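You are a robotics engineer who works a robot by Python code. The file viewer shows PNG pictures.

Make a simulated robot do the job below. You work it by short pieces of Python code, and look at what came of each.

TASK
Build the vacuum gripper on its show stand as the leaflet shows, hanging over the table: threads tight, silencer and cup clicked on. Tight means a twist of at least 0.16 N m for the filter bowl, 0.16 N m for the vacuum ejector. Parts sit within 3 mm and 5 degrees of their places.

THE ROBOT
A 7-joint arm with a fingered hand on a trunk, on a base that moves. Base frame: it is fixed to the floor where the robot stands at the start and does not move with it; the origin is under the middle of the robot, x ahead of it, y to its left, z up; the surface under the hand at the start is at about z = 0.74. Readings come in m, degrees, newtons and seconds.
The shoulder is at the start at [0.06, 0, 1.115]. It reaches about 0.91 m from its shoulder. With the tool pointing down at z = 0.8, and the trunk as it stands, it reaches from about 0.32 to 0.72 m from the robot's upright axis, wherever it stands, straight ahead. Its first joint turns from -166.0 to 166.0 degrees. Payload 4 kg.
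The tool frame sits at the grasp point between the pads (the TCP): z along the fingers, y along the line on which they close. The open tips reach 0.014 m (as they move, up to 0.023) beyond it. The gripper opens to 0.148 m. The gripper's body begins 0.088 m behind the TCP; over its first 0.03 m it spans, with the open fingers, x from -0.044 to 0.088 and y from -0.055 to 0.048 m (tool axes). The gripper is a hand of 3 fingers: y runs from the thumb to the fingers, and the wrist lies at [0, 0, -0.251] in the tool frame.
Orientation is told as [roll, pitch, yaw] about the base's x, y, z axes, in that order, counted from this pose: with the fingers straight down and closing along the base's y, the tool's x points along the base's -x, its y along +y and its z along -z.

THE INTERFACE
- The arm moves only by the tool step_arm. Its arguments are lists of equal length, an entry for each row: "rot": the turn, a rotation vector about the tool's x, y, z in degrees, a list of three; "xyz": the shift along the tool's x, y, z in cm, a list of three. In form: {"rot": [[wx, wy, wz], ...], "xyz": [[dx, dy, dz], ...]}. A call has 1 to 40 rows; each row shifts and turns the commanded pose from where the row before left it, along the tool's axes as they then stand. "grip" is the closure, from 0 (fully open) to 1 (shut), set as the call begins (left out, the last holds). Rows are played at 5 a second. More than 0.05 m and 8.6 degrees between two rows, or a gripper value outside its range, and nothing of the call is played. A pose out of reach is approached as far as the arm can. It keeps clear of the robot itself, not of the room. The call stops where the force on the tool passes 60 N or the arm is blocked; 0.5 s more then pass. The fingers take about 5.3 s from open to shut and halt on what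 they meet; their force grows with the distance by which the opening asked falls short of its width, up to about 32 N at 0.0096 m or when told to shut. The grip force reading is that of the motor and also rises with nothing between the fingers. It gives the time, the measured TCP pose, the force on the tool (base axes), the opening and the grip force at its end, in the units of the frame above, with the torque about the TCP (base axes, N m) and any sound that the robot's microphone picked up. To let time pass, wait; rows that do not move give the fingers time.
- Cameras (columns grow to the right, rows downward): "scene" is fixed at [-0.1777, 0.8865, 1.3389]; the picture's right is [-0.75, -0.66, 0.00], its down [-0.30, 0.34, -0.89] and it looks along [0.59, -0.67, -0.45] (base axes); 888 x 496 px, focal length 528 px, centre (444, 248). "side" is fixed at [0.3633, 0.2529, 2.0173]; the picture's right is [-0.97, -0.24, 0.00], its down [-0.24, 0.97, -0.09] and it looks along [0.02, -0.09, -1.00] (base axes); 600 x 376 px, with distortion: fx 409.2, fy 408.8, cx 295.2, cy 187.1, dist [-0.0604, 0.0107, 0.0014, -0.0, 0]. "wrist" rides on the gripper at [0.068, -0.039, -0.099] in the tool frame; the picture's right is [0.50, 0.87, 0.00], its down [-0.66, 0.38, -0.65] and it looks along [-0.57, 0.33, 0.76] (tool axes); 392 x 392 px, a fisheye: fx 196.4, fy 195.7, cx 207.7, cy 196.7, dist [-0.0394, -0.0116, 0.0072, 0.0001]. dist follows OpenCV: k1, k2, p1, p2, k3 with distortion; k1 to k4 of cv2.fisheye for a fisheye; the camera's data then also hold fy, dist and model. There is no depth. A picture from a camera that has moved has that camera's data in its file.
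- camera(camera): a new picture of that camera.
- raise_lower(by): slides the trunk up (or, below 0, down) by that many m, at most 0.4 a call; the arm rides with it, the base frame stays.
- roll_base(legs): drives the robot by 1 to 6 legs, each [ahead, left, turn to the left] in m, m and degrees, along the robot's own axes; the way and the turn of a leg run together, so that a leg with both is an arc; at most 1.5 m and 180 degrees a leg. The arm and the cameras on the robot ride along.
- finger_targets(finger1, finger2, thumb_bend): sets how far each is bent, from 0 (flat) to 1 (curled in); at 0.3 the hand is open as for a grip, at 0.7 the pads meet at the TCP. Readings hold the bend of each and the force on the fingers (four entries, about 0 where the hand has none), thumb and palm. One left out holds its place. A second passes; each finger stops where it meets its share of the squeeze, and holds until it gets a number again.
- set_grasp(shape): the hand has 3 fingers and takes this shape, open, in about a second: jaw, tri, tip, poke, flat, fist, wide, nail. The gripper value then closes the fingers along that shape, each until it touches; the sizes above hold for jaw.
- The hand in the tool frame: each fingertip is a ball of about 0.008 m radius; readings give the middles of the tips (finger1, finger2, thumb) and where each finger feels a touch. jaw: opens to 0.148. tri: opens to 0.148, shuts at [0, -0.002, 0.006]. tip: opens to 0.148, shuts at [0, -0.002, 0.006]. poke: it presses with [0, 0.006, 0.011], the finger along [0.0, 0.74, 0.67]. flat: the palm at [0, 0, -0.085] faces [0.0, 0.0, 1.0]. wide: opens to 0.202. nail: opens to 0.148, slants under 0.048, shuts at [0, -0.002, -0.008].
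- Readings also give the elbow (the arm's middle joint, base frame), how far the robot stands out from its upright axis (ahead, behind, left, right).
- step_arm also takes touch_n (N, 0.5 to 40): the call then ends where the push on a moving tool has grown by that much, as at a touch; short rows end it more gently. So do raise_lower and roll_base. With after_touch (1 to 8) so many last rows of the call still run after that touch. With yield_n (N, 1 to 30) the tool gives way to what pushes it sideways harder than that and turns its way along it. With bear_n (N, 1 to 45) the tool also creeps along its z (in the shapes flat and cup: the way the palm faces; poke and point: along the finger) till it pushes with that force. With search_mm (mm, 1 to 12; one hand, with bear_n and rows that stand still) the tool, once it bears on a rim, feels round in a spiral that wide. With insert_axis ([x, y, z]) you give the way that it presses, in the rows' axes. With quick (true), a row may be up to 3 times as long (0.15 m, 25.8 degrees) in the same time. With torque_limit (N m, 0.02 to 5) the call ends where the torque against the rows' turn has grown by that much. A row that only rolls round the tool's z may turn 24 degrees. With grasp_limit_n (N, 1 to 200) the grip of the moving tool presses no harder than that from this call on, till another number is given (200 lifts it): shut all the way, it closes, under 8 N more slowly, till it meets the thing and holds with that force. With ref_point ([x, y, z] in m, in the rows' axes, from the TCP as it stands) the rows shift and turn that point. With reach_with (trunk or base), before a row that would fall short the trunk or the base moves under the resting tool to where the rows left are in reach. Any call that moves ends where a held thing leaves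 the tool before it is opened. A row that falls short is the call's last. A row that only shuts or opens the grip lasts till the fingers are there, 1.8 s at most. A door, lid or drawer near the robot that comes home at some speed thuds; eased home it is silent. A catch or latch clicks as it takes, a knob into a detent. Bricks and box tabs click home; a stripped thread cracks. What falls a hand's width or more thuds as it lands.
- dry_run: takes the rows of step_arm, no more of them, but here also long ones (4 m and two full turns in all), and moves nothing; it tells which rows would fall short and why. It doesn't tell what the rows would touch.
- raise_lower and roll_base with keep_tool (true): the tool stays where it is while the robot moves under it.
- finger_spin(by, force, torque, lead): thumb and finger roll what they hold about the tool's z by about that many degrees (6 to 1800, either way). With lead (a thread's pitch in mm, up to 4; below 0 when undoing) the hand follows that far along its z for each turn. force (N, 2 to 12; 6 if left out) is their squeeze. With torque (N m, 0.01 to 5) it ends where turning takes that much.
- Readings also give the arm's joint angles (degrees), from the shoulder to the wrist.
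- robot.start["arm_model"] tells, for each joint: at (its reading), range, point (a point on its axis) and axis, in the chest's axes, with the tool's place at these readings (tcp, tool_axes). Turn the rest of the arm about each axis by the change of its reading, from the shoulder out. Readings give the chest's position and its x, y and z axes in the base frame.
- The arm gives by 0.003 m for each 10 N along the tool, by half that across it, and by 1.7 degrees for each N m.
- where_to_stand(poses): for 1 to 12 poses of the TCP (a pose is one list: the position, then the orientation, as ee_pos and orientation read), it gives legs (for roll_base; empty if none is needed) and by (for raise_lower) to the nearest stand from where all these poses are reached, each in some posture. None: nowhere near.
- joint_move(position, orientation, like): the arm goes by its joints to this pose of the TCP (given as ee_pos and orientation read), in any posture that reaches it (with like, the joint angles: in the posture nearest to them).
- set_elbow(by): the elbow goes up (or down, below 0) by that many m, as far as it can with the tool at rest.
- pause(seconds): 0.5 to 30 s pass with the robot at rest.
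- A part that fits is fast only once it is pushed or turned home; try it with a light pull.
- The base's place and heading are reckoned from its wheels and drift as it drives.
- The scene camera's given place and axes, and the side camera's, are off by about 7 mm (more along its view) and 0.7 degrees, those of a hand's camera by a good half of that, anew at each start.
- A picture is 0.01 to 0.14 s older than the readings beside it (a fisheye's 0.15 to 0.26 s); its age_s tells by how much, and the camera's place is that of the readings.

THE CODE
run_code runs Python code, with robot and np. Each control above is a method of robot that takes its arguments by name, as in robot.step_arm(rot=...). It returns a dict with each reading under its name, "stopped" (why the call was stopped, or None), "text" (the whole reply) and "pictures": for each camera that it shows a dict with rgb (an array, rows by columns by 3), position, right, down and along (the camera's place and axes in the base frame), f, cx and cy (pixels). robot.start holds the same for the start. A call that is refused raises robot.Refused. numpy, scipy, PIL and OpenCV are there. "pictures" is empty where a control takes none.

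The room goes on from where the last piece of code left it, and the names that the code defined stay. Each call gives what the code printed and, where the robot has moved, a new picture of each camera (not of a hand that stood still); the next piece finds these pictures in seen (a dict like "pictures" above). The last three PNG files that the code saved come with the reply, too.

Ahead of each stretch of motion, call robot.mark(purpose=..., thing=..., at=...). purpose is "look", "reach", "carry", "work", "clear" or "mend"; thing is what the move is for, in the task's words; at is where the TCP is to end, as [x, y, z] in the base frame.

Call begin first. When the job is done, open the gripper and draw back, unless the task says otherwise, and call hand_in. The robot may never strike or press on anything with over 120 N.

Request:
begin()

```text
The code runs in /workdir/runs/start0.
t: 0.0
ee_pos: [0.4583, -0.0783, 1.1498]
orientation: [0.0, -0.1, 0.0]
ft_force: [0.5, 0.7, 0.4]
ft_torque: [0.02, -0.02, 0.0]
gripper_width: 0.1481
finger_force: 0.1
shape: jaw
bend: [0.3, 0.3, 0.3]
finger forces: [0.0, 0.0, 0.1, 0.1, 0.1, 0.0]
fingertips: [[0.0712, 0.0405, 0.0057], [-0.0702, 0.0417, 0.0064], [-0.0001, -0.0815, 0.0059]]
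joint angles: [-25.5, 10.1, -41.7, 96.2, 6.9, 76.2, -107.4]
elbow: [0.1489, 0.0167, 1.4377]
trunk travel left (down, up): [-0.55, 0.04]
robot x, y, heading: [0.0009, -0.0016, -0.1]
stands out: [0.54, 0.285, 0.341, 0.261]
chest position: [-0.0001, -0.0003, 1.1153]
chest axes: [[1.0, 0.0, 0.0], [0.0, 1.0, -0.0001], [0.0, 0.0001, 1.0]]
at 0 s; pictures: scene, wrist, side
```

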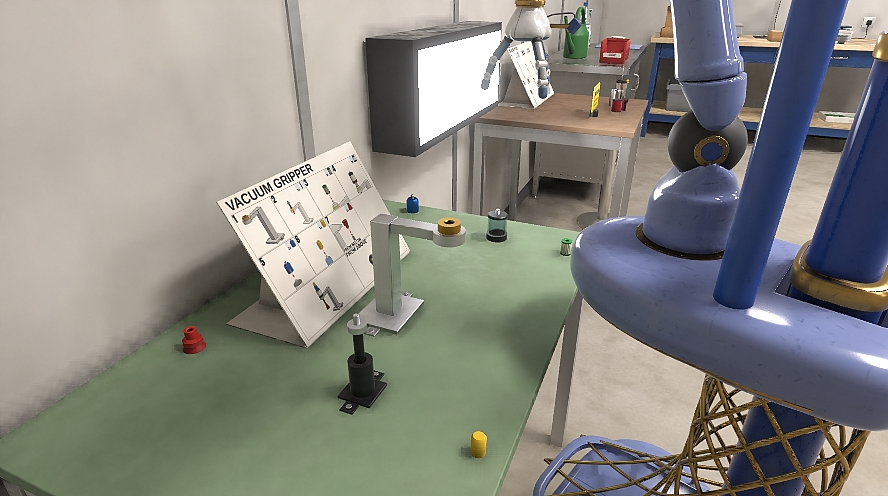

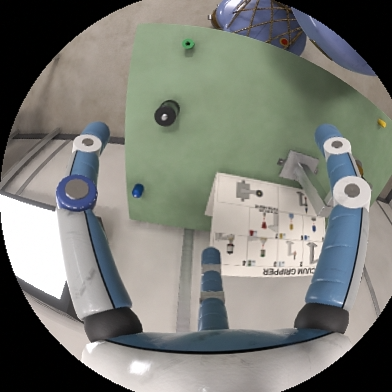

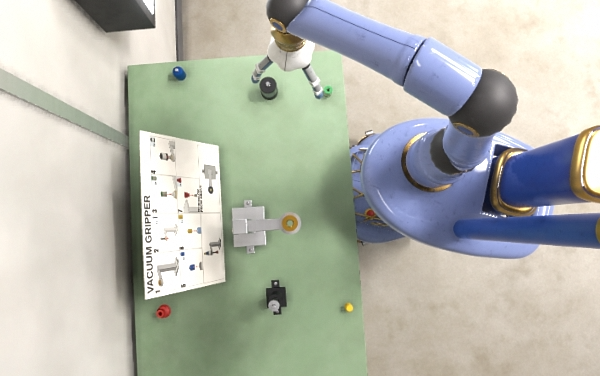

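```python
from PIL import Image
import cv2, os
print(robot.start.keys())
for k,v in robot.start['pictures'].items():
    print(k,{a:(b if a!='rgb' else b.shape) for a,b in v.items()})
print(robot.start['arm_model'])
def crop(p,box,s,name):
    im=Image.fromarray(p['rgb'] if isinstance(p,dict) else p).crop(box)
    im=im.resize((int(im.width*s),int(im.height*s)),Image.LANCZOS); im.save(name)
P=robot.start['pictures']
crop(P['scene'],(210,130,420,350),5,'a.png')
crop(P['side'],(130,120,240,310),6,'b.png')
Image.open('b.png').rotate(-90,expand=True).save('b.png')
crop(P['wrist'],(195,140,345,290),7,'c.png')
Image.open('c.png').rotate(180,expand=True).save('c.png')
```

```text
dict_keys(['stopped', 'text', 't', 'ee_pos', 'orientation', 'ft_force', 'ft_torque', 'gripper_width', 'finger_force', 'shape', 'bend', 'finger forces', 'fingertips', 'joint angles', 'elbow', 'trunk travel left (down, up)', 'robot x, y, heading', 'stands out', 'chest position', 'chest axes', 'pictures', 'arm_model'])
scene {'position': array([-0.1777,  0.8865,  1.3389]), 'right': array([-0.7506, -0.6608,  0.    ]), 'down': array([-0.2954,  0.3356, -0.8945]), 'along': array([ 0.5911, -0.6714, -0.4471]), 'f': 528.3, 'cx': 444.0, 'cy': 248.0, 'age_s': 0.038, 'rgb': (496, 888, 3)}
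wrist {'position': array([ 0.3895, -0.1164,  1.2496]), 'right': array([-5.012e-01,  8.654e-01, -1.000e-04]), 'down': array([0.6553, 0.3796, 0.6531]), 'along': array([ 0.5652,  0.3273, -0.7572]), 'f': 196.4, 'cx': 207.7, 'cy': 196.7, 'fy': 195.7, 'dist': array([-0.0394, -0.0116,  0.0072,  0.0001]), 'model': 'fisheye', 'age_s': 0.181, 'rgb': (392, 392, 3)}
side {'position': array([0.3633, 0.2529, 2.0173]), 'right': array([-0.9697, -0.2444,  0.    ]), 'down': array([-0.2433,  0.9654, -0.0937]), 'along': array([ 0.0229, -0.0909, -0.9956]), 'f': 409.2, 'cx': 295.2, 'cy': 187.1, 'fy': 408.8, 'dist': array([-0.0604,  0.0107,  0.0014, -0.    ,  0.    ]), 'model': 'radial', 'age_s': 0.039, 'rgb': (376, 600, 3)}
{'at': [-25.51, 10.09, -41.72, 96.25, 6.89, 76.21, -107.43], 'range': [[-164.0, 164.0], [-84.0, 118.0], [-147.0, 147.0], [2.0, 147.0], [-164.0, 164.0], [-115.0, 115.0], [-172.0, 172.0]], 'point': [[0.06, -0.0001, -0.1617], [0.06, -0.0001, 0.0002], [0.0759, 0.0076, 0.0996], [0.1478, 0.0149, 0.3268], [0.2533, -0.0135, 0.3375], [0.4571, -0.0775, 0.2853], [0.4572, -0.0775, 0.2153]], 'axis': [[0.0, 0.0001, -1.0], [-0.4306, 0.9025, 0.0], [0.1581, 0.0754, 0.9845], [0.27, 0.9558, -0.1165], [0.9269, -0.2907, -0.2371], [0.2993, 0.9542, 0.0], [0.0011, -0.0004, -1.0]], 'slides': [False, False, False, False, False, False, False], 'tcp': [0.4574, -0.0776, 0.0347], 'tool_axes': [[-1.0, -0.0003, -0.0011], [-0.0003, 1.0, -0.0004], [0.0011, -0.0004, -1.0]]}
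at 0 s; pictures: a.png, b.png, c.png
```

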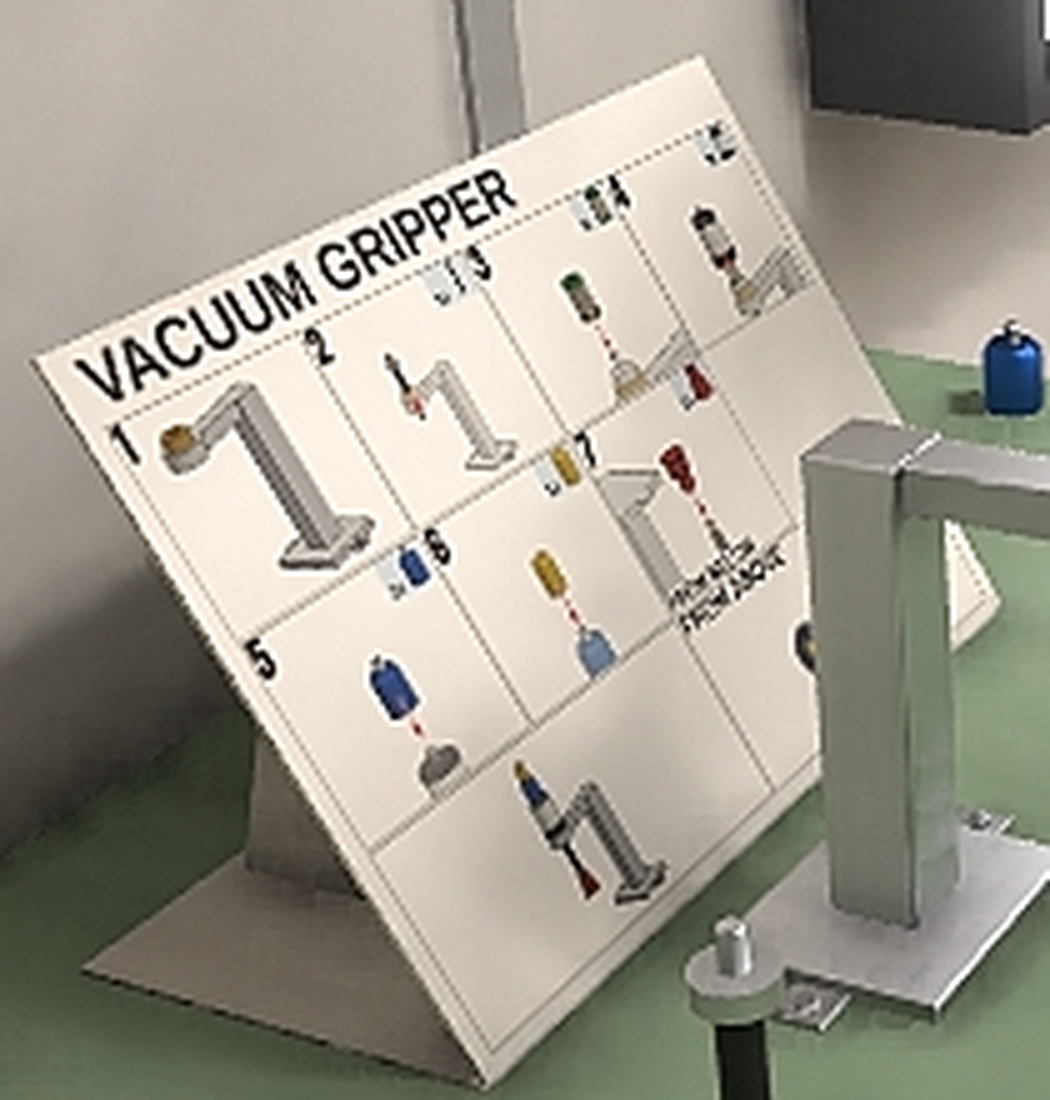

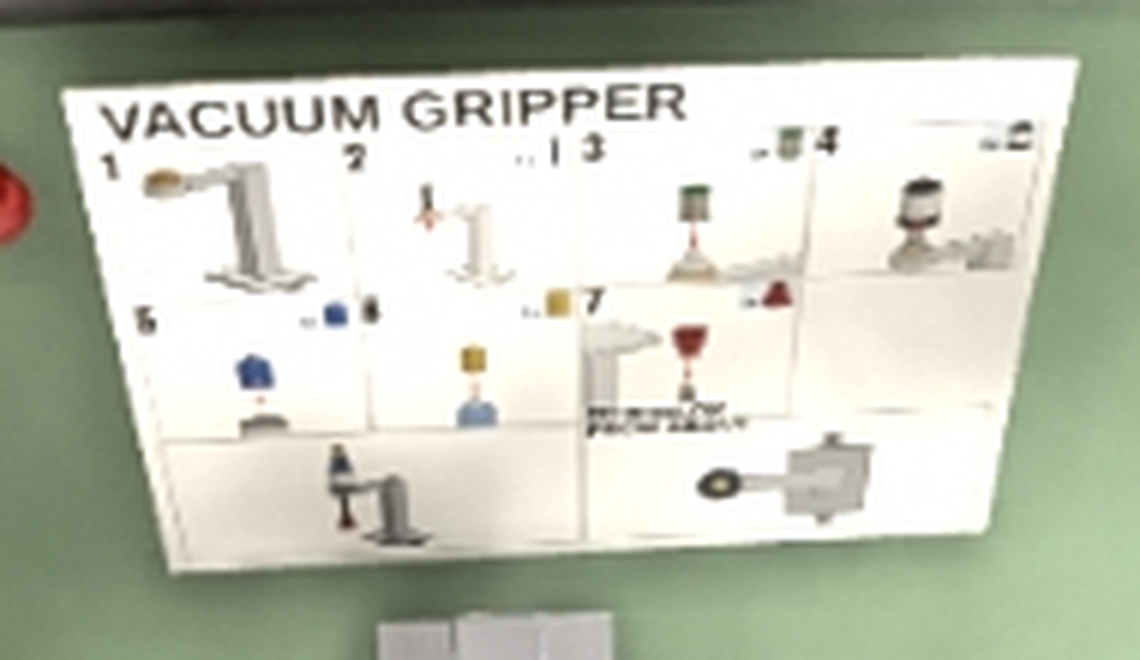

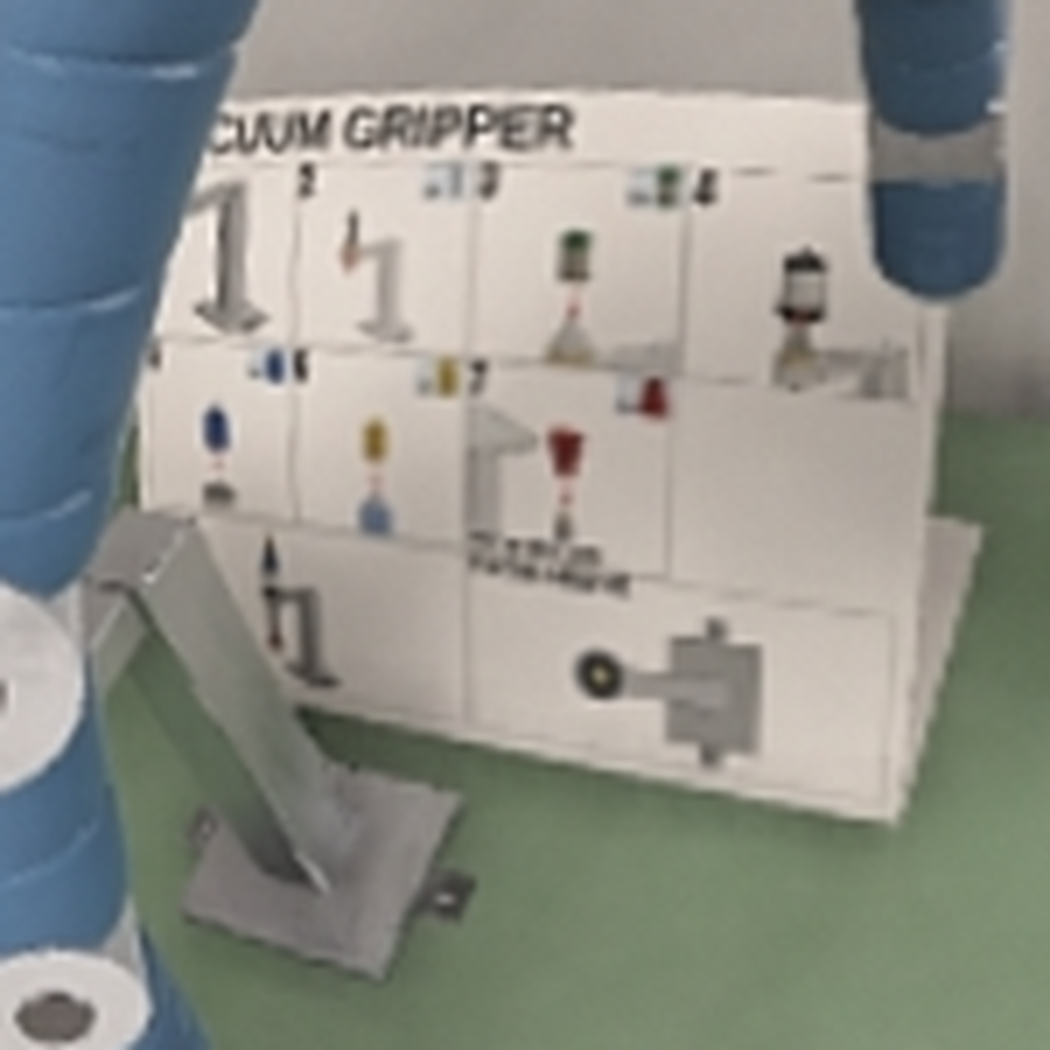

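```python
def avg(cam,n=6):
    ims=[]
    for i in range(n):
        r=robot.camera(camera=cam); p=r['pictures'][cam]; ims.append(p['rgb'].astype(float))
    p=dict(p); p['rgb']=np.clip(np.mean(ims,0),0,255).astype(np.uint8); p['sd']=np.std(ims,0).mean()
    return p
S0=avg('scene'); T0=avg('side'); W0=avg('wrist')
print(S0['sd'],T0['sd'],W0['sd'])
def montage(items,name,s=8,grid=True):
    from PIL import ImageDraw
    ims=[]
    for p,box in items:
        im=Image.fromarray(p['rgb']).crop(box); im=im.resize((int(im.width*s),int(im.height*s)),Image.BICUBIC)
        if grid:
            d=ImageDraw.Draw(im)
            for x in range((box[0]+9)//10*10,box[2],10):
                X=(x-box[0]+0.5)*s; d.line([(X,0),(X,8)],fill=(255,255,0)); d.text((X+2,8),str(x),fill=(255,255,0))
            for y in range((box[1]+9)//10*10,box[3],10):
                Y=(y-box[1]+0.5)*s; d.line([(0,Y),(8,Y)],fill=(255,255,0)); d.text((10,Y-5),str(y),fill=(255,255,0))
        ims.append(im)
    W=sum(i.width for i in ims)+6*len(ims); H=max(i.height for i in ims)
    M=Image.new('RGB',(W,H)); x=0
    for i in ims: M.paste(i,(x,0)); x+=i.width+6
    M.save(name)
montage([(S0,(325,300,400,420)),(S0,(400,200,525,265))],'a.png',8)
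montage([(S0,(170,315,215,365)),(S0,(460,420,500,468)),(S0,(395,185,430,222)),(S0,(550,228,582,265))],'b.png',10)
montage([(T0,(220,190,315,330)),(T0,(245,65,345,110))],'c.png',8)
```

```text
0.6859112253568366 0.7754373334303256 5.7942154420163225
at 0 s; pictures: a.png, b.png, c.png
```

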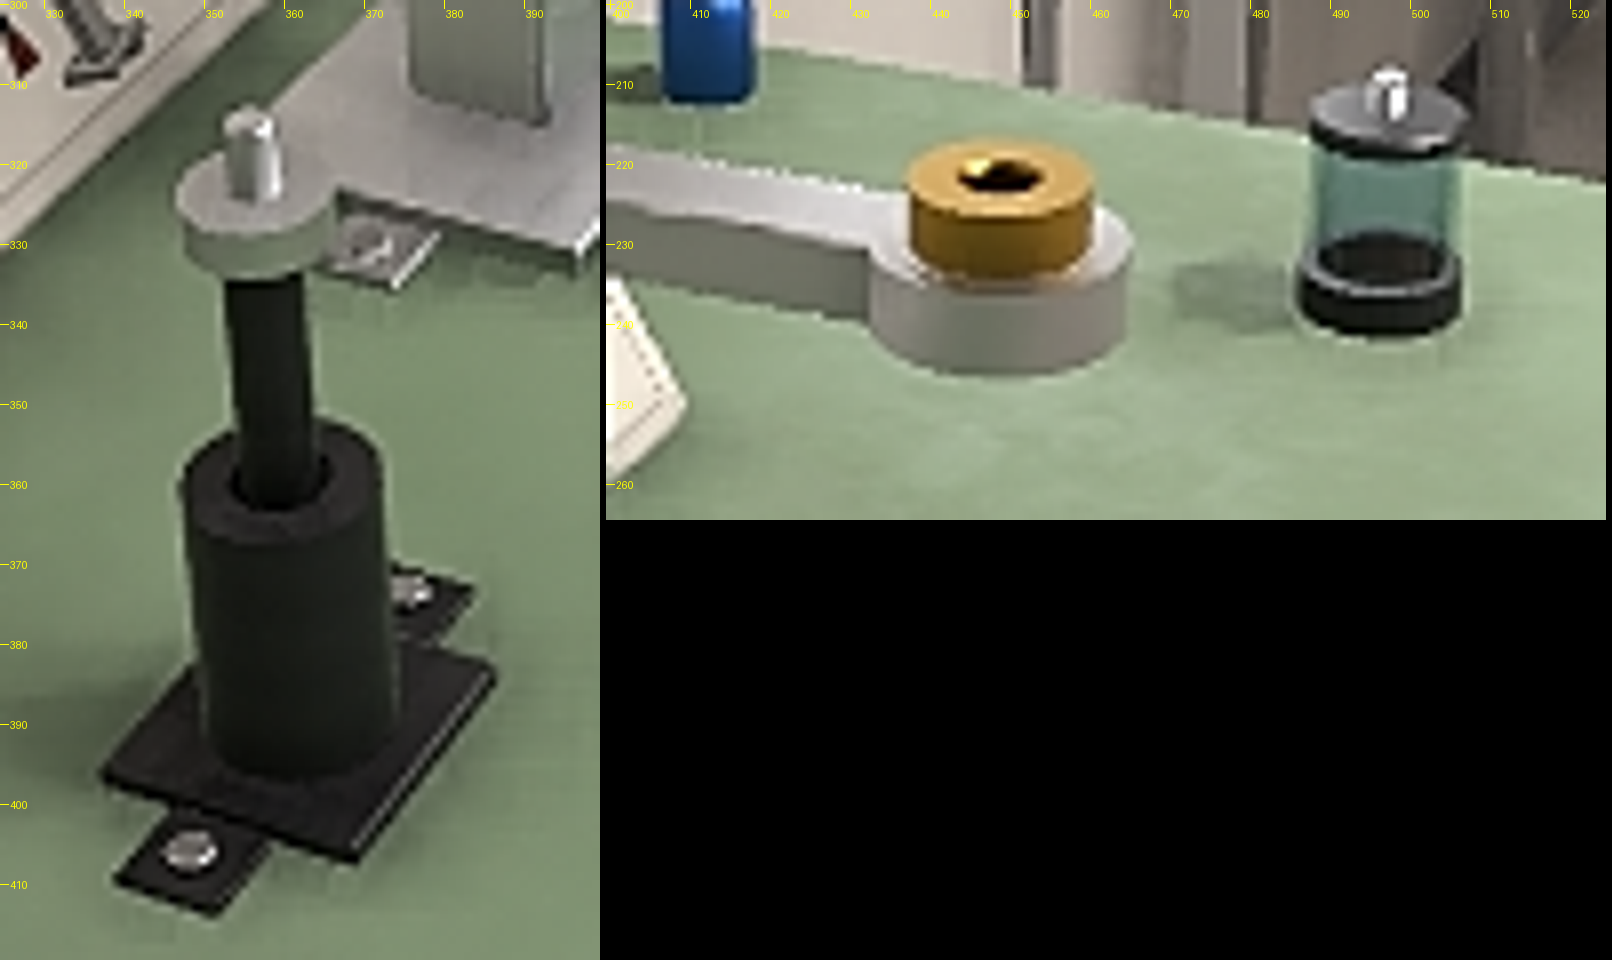

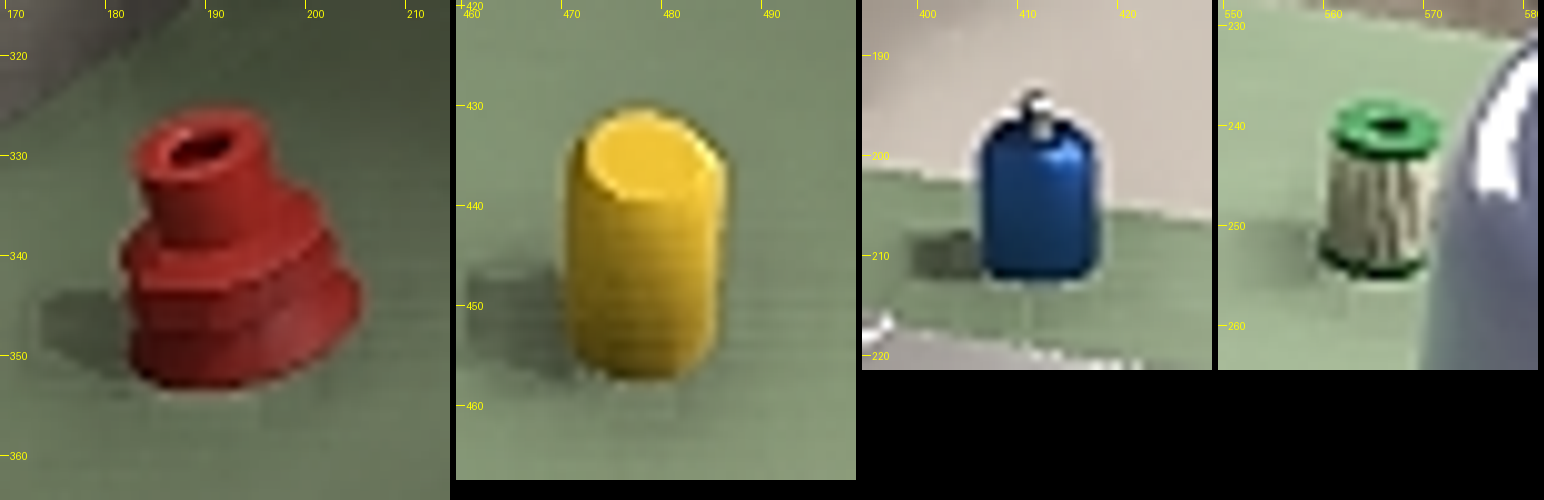

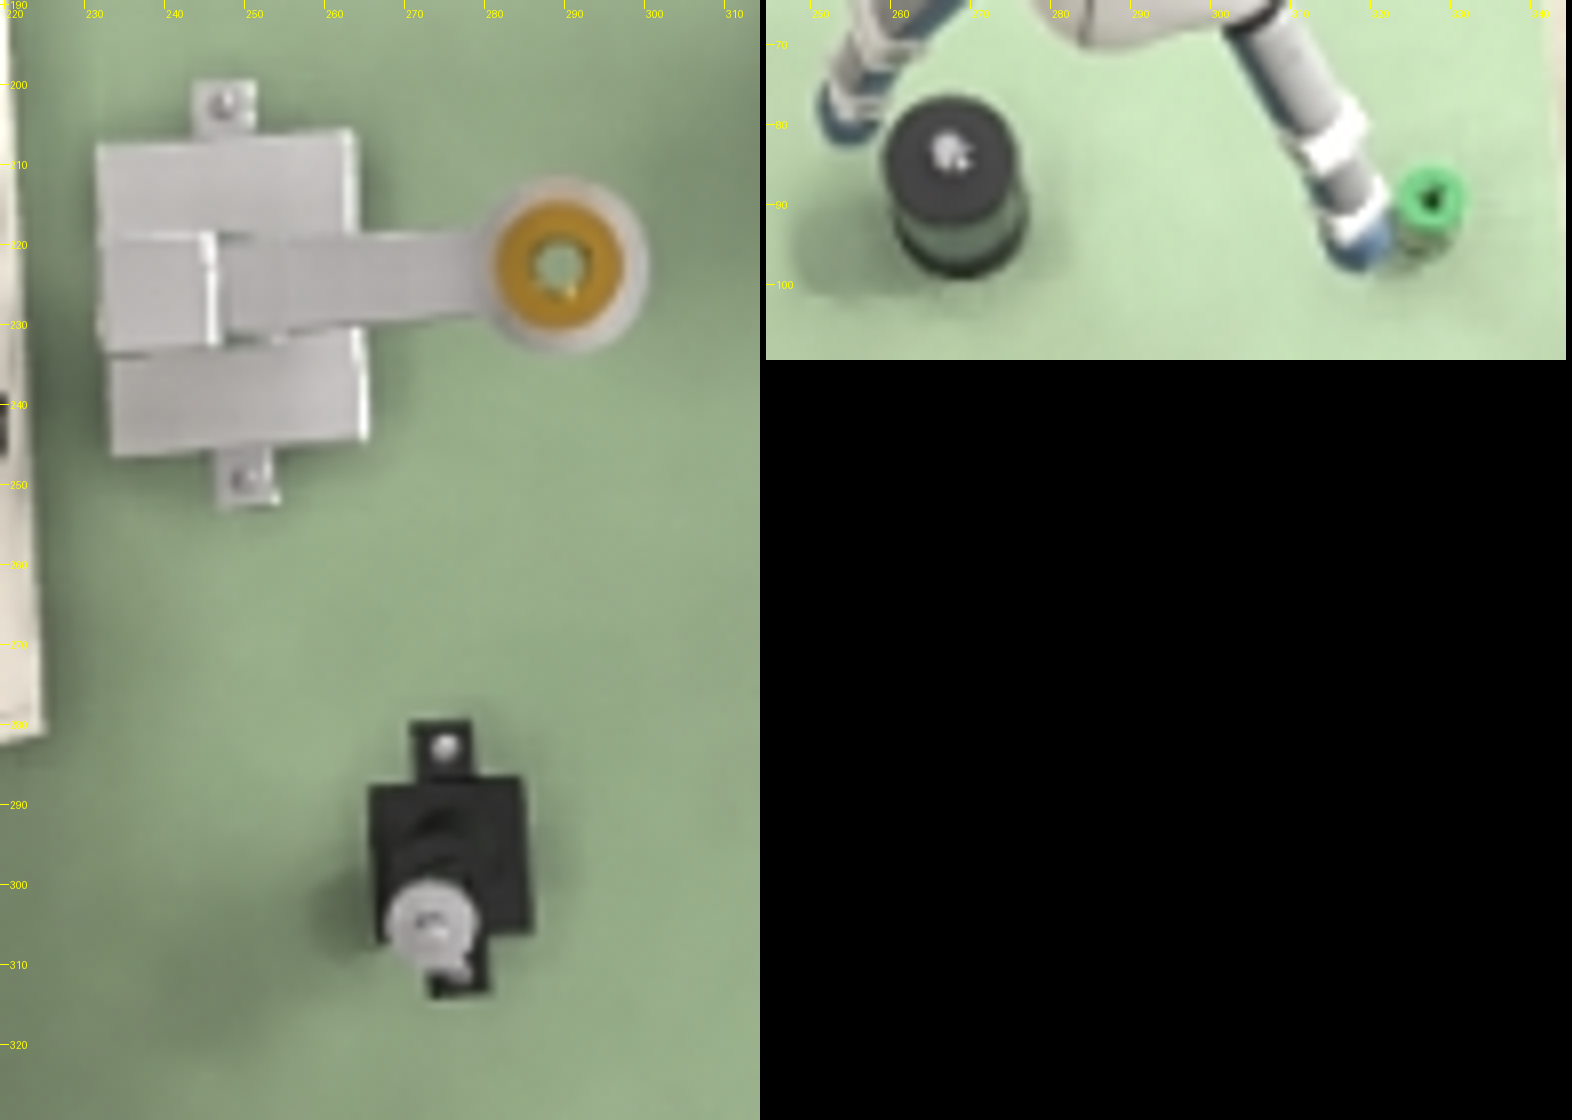

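```python
src=np.float32([[216.5,201],[350,141],[409.5,250],[306.5,346.5]])
dst=np.float32([[0,0],[1500,0],[1500,1060],[0,1060]])
H=cv2.getPerspectiveTransform(src,dst)
Image.fromarray(cv2.warpPerspective(S0['rgb'],H,(1500,1060),flags=cv2.INTER_LANCZOS4)).save('a.png')
W0=avg('wrist',20)
montage([(W0,(120,25,210,210)),(W0,(265,105,392,225))],'b.png',7)
montage([(T0,(165,60,195,88)),(T0,(148,298,180,326)),(T0,(335,294,362,320))],'c.png',14)
```

```text
at 0 s; pictures: a.png, b.png, c.png
```

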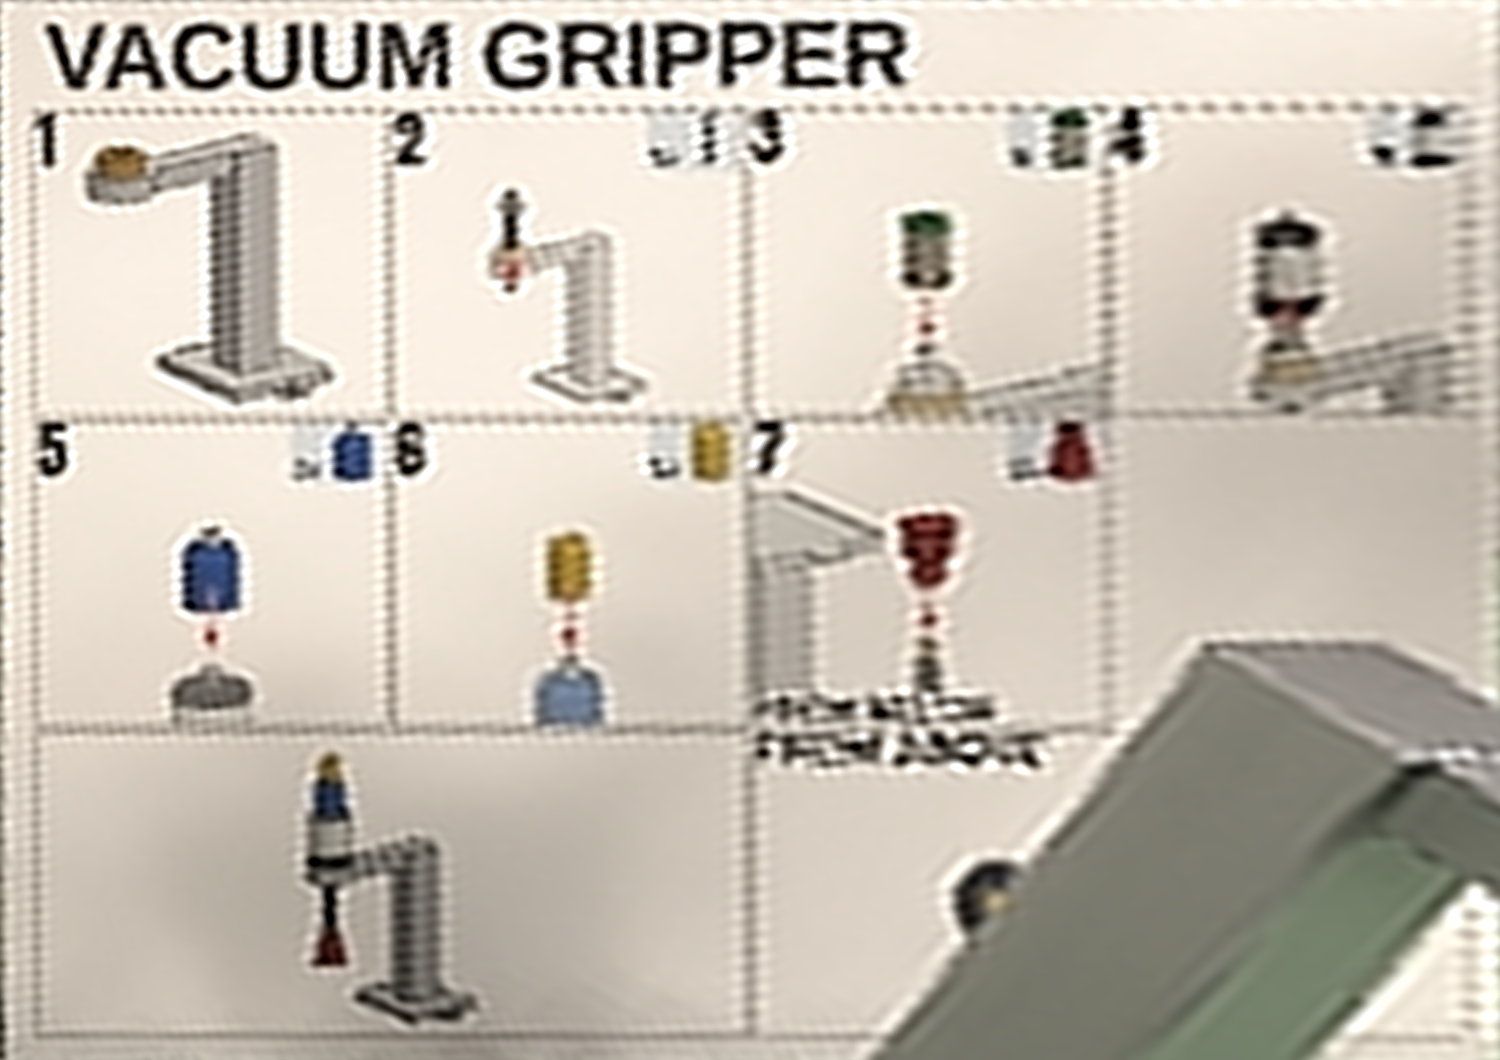

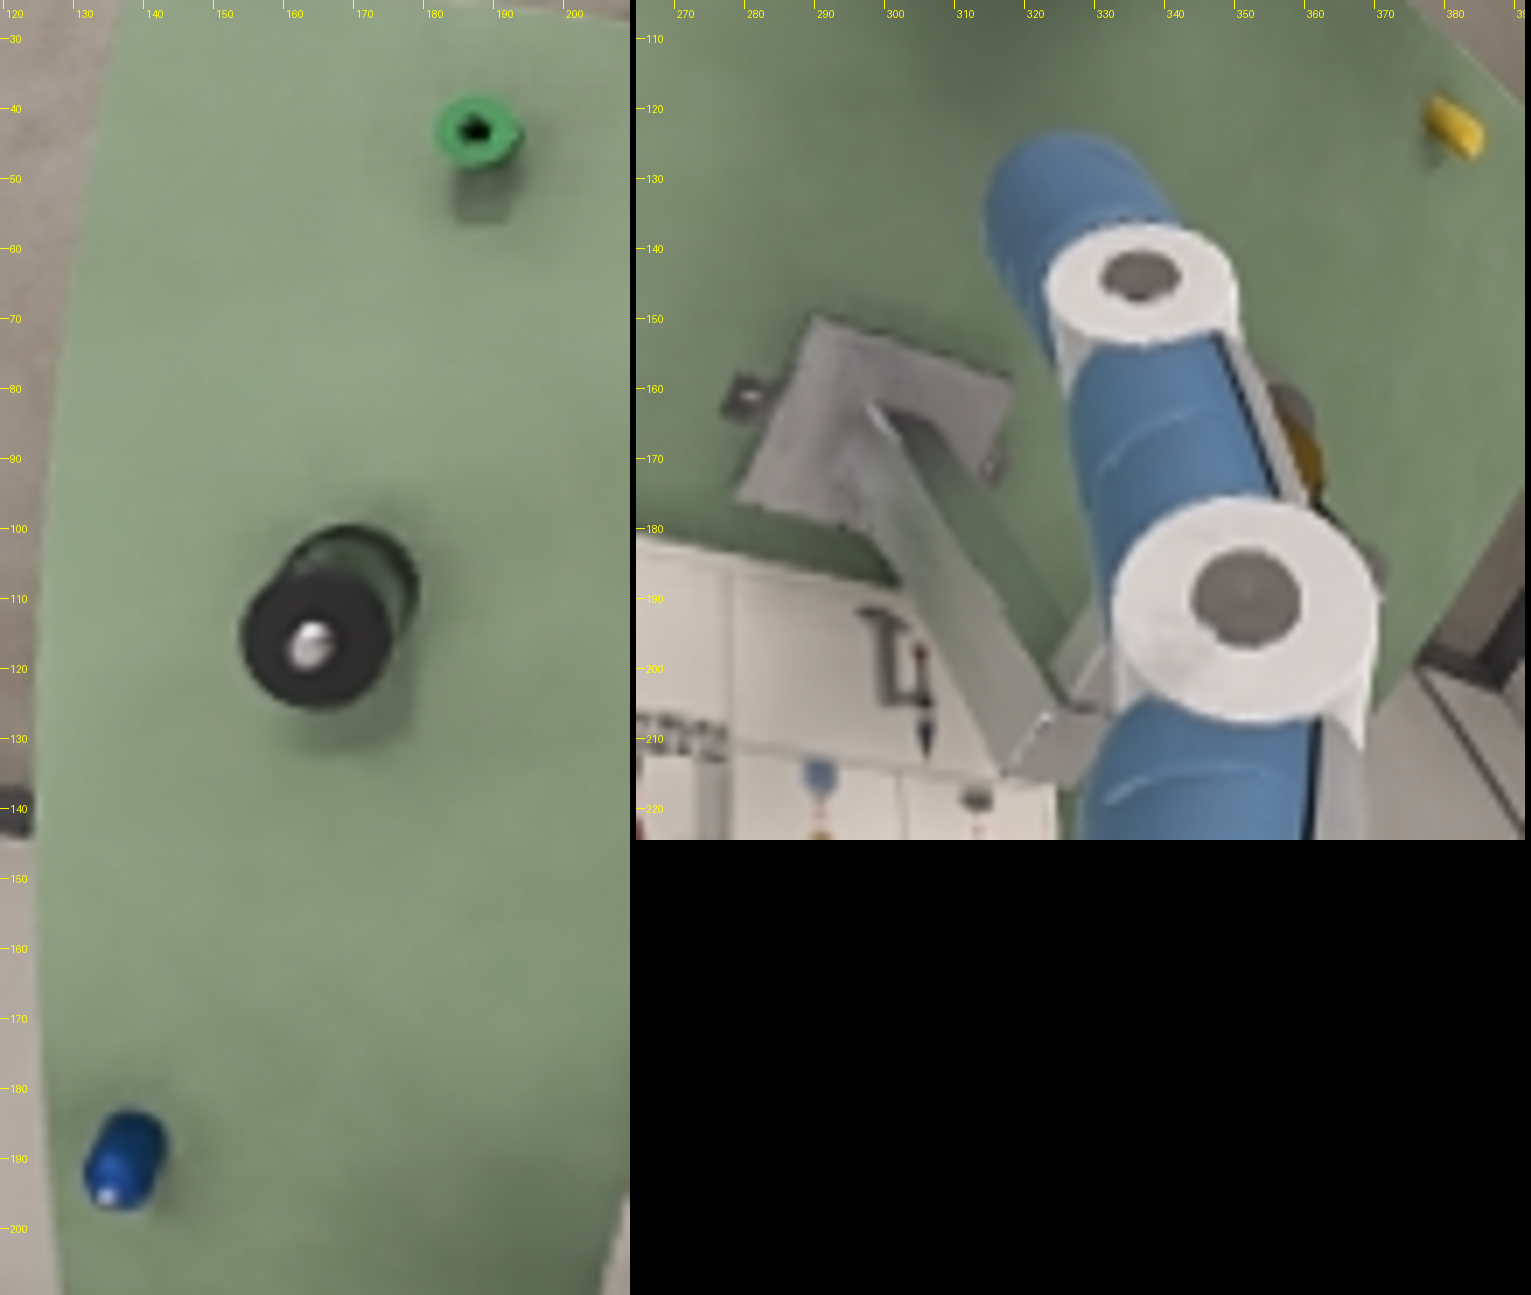

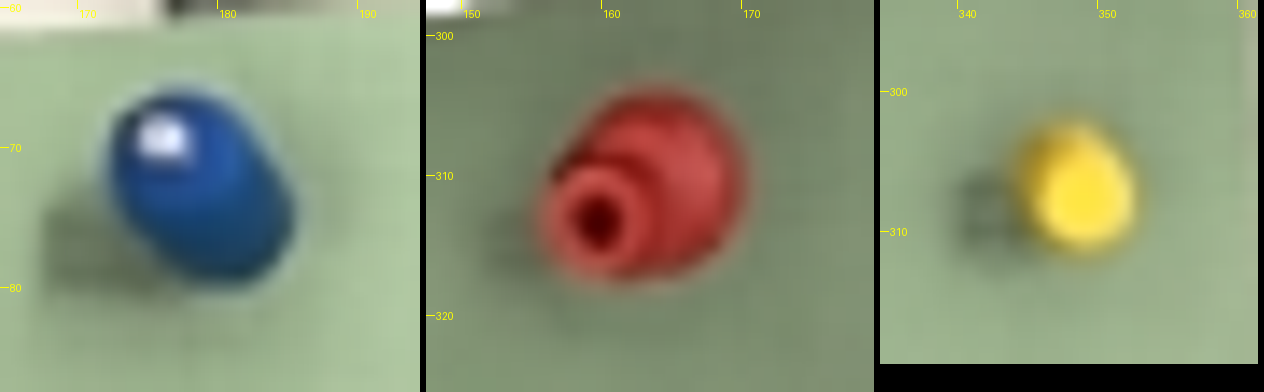

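```python
from scipy.spatial.transform import Rotation as Rot, Slerp
from scipy.optimize import least_squares
np.set_printoptions(precision=4,suppress=True,linewidth=160)
R0=np.diag([-1.,1,-1])
def Rof(o): return Rot.from_euler('xyz',o,degrees=True).as_matrix()@R0
def oof(R): return Rot.from_matrix(R@R0.T).as_euler('xyz',degrees=True)
corr={'scene':np.zeros(6),'side':np.zeros(6),'wrist':np.zeros(6)}
def cname(p): return {'fisheye':'wrist','radial':'side'}.get(p.get('model'),'scene')
def campose(p,c=None):
    c=(c or corr)[cname(p)]
    R=np.array([p['right'],p['down'],p['along']]).T
    U,_,V=np.linalg.svd(R); R=U@V
    return np.array(p['position'])+R@c[:3], R@Rot.from_rotvec(c[3:]).as_matrix()
def proj(p,X,c=None):
    t,R=campose(p,c); X=np.asarray(X,float); q=(np.atleast_2d(X)-t)@R
    n=cname(p); fy=p.get('fy',p['f'])
    if n=='wrist':
        r=np.hypot(q[:,0],q[:,1])+1e-12; th=np.arctan2(r,q[:,2]); k=p['dist']
        td=th*(1+k[0]*th**2+k[1]*th**4+k[2]*th**6+k[3]*th**8); x=q[:,0]/r*td; y=q[:,1]/r*td
    else:
        x=q[:,0]/q[:,2]; y=q[:,1]/q[:,2]
        if n=='side':
            k1,k2,p1,p2,k3=p['dist']; r2=x*x+y*y; s=1+k1*r2+k2*r2**2+k3*r2**3
            x,y=x*s+2*p1*x*y+p2*(r2+2*x*x), y*s+p1*(r2+2*y*y)+2*p2*x*y
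    uv=np.c_[p['f']*x+p['cx']-0.5, fy*y+p['cy']-0.5]
    return uv[0] if X.ndim==1 else uv
def ray(p,uv,c=None):
    t,R=campose(p,c); n=cname(p); fy=p.get('fy',p['f'])
    x=(uv[0]+0.5-p['cx'])/p['f']; y=(uv[1]+0.5-p['cy'])/fy
    if n=='wrist':
        td=np.hypot(x,y); th=td; k=p['dist']
        for i in range(30): th=td/(1+k[0]*th**2+k[1]*th**4+k[2]*th**6+k[3]*th**8)
        d=np.array([x/td*np.sin(th),y/td*np.sin(th),np.cos(th)])
    elif n=='side':
        u=cv2.undistortPoints(np.array([[[x,y]]]),np.eye(3),np.array(p['dist']))[0,0]; d=np.r_[u,1]
    else: d=np.array([x,y,1.])
    d=R@d; return t,d/np.linalg.norm(d)
def onz(p,uv,z):
    t,d=ray(p,uv); return t+d*(z-t[2])/d[2]
def tri(obs):
    A=np.zeros((3,3));b=np.zeros(3)
    for p,uv in obs:
        t,d=ray(p,uv); M=np.eye(3)-np.outer(d,d); A+=M; b+=M@t
    return np.linalg.solve(A,b)
OBS={'bush':[(S0,(448.75,221.6)),(T0,(289.4,222.6))],
'stemtop':[(S0,(355.7,314.8)),(T0,(273.4,305.5))],
'bowl':[(S0,(497.4,208.9)),(T0,(267.4,83.2)),(W0,(163.4,117.6))],
'cup':[(S0,(189.6,329.2)),(T0,(159.9,313.4))],
'sil':[(S0,(478.5,435.0)),(T0,(349.4,307.8)),(W0,(383.6,124.8))],
'ej':[(S0,(412.1,194.0)),(T0,(176.1,69.2)),(W0,(134.6,195.4))],
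'filt':[(S0,(566.5,240.1)),(T0,(327.6,89.4)),(W0,(187.5,43.2))],
'hs2':[(S0,(375.5,373.3)),(T0,(275.1,282.75))],
'ss1':[(S0,(370.5,329.9)),(T0,(250.4,249.5))],
'ss2':[(S0,(406.5,293.8)),(T0,(247.5,202.5)),(W0,(280.5,161.2))]}
KNOWN=[]  # (pic, uv, X, sigma)
def bundle(verbose=True):
    names=list(OBS); X0=np.array([tri([(o[0],o[1]) for o in OBS[n]]) for n in names])
    cams=['scene','side','wrist']; sg={'scene':1,'side':1,'wrist':0.55}
    def un(x): return {k:x[6*i:6*i+6] for i,k in enumerate(cams)}, x[18:].reshape(-1,3)
    def res(x):
        c,X=un(x); r=[]
        for k in cams: r+=list(c[k]/(sg[k]*np.array([.004,.004,.006,.007,.007,.007])))
        for n,Xn in zip(names,X):
            for o in OBS[n]: r+=list((proj(o[0],Xn,c)-o[1])/(o[2] if len(o)>2 else 0.5))
        for p,uv,Xk,s in KNOWN: r+=list((proj(p,Xk,c)-uv)/s)
        return np.array(r)
    s=least_squares(res,np.r_[np.concatenate([corr[k] for k in cams]),X0.ravel()],x_scale=0.01)
    c,X=un(s.x); corr.update({k:v.copy() for k,v in c.items()})
    sd=np.sqrt(np.diag(np.linalg.inv(s.jac.T@s.jac)))[18:].reshape(-1,3)
    if verbose:
        for k in cams: print(k,corr[k][:3]*1000,np.degrees(corr[k][3:]))
        for n,Xn,e in zip(names,X,sd): print(n,Xn,(e*1000).round(1),[tuple((proj(o[0],Xn)-o[1]).round(1).tolist()) for o in OBS[n]])
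        print([tuple((proj(p,Xk)-uv).round(1).tolist()) for p,uv,Xk,s in KNOWN])
    return dict(zip(names,X))
PT=bundle()
st=robot.start
def tips(r): return np.array(r['ee_pos'])+np.array(r['fingertips'])@Rof(r['orientation']).T
print(proj(S0,tips(st)),proj(T0,tips(st)),proj(W0,tips(st)))
montage([(S0,(470,0,570,110)),(T0,(245,20,335,110))],'a.png',9)
```

```text
scene [-3.397  -1.4418 -1.8845] [-0.0599 -0.2174  0.0762]
side [-0.0305  0.1307  3.2022] [-0.0017 -0.1528 -0.1251]
wrist [-0.2286 -0.8114 -1.3633] [ 0.0584  0.0052 -0.1437]
bush [0.3799 0.2501 0.9672] [2.7 2.8 3.5] [(-0.2, -0.0), (0.3, -0.1)]
stemtop [0.3684 0.4772 0.8919] [3.  3.3 3.6] [(0.0, 0.0), (-0.1, 0.0)]
bowl [ 0.5514 -0.1377  0.8241] [3.4 3.  5.2] [(0.1, -0.1), (-0.3, 0.0), (0.1, -0.2)]
cup [0.6891 0.606  0.7839] [4.1 4.1 4.7] [(-0.1, -0.0), (0.1, -0.1)]
sil [0.1486 0.4516 0.7755] [3.  3.4 4. ] [(0.1, 0.0), (-0.2, 0.0), (0.1, -0.1)]
ej [ 0.8434 -0.1235  0.7948] [4.9 3.4 5.7] [(0.3, 0.2), (-0.0, -0.1), (0.1, 0.3)]
filt [ 0.371  -0.1794  0.7778] [3.  3.  5.4] [(0.0, -0.0), (-0.1, 0.1), (-0.1, -0.1)]
hs2 [0.3807 0.438  0.748 ] [3.3 3.5 4.4] [(-0.1, -0.0), (0.1, -0.1)]
ss1 [0.4804 0.3604 0.7489] [3.4 3.4 4.5] [(0.2, 0.0), (-0.3, 0.2)]
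ss2 [0.5239 0.222  0.7482] [3.2 3.1 4.5] [(-0.3, -0.1), (0.5, 0.1), (-0.2, -0.1)]
[]
[[541.7125  94.1483]
 [484.3845  86.3028]
 [543.7284  82.3111]] [[317.888   93.3347]
 [255.453   78.7163]
 [299.9875  34.7704]] [[315.7475 134.5723]
 [206.6592 250.3605]
 [ 96.2631 135.1813]]
at 0 s; pictures: a.png
```

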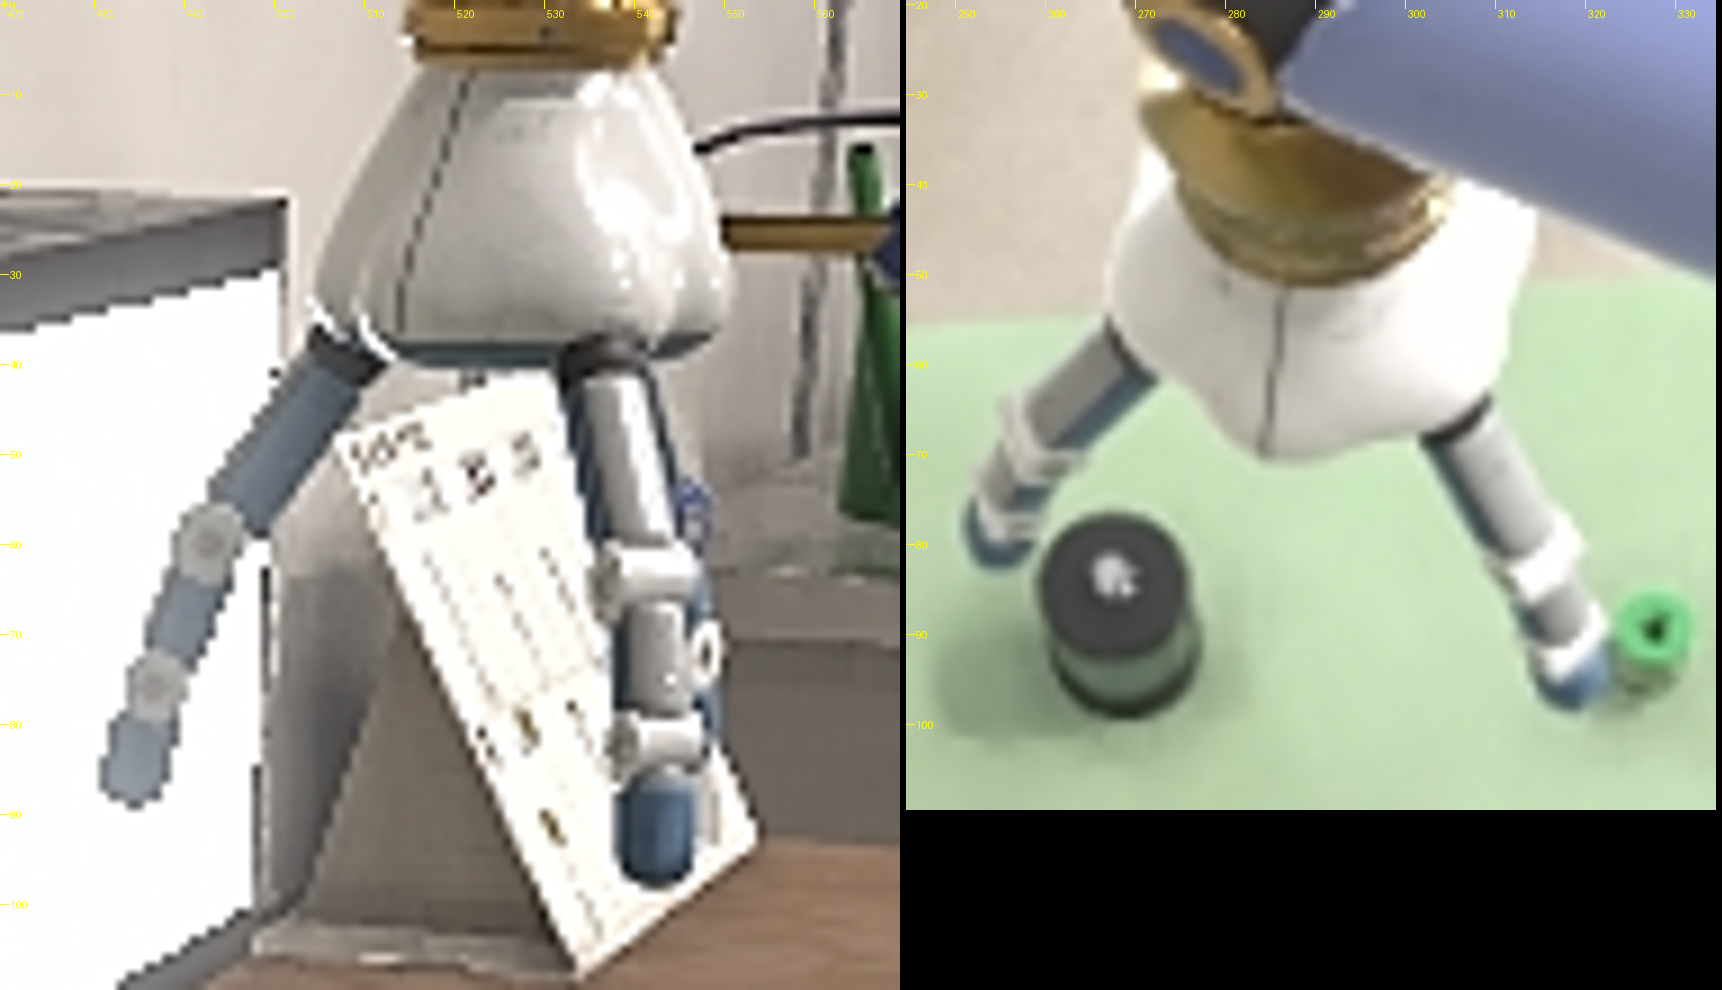

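```python
montage([(W0,(70,110,125,165)),(W0,(185,235,240,290)),(W0,(300,110,355,165))],'a.png',10)
```

```text
at 0 s; pictures: a.png
```

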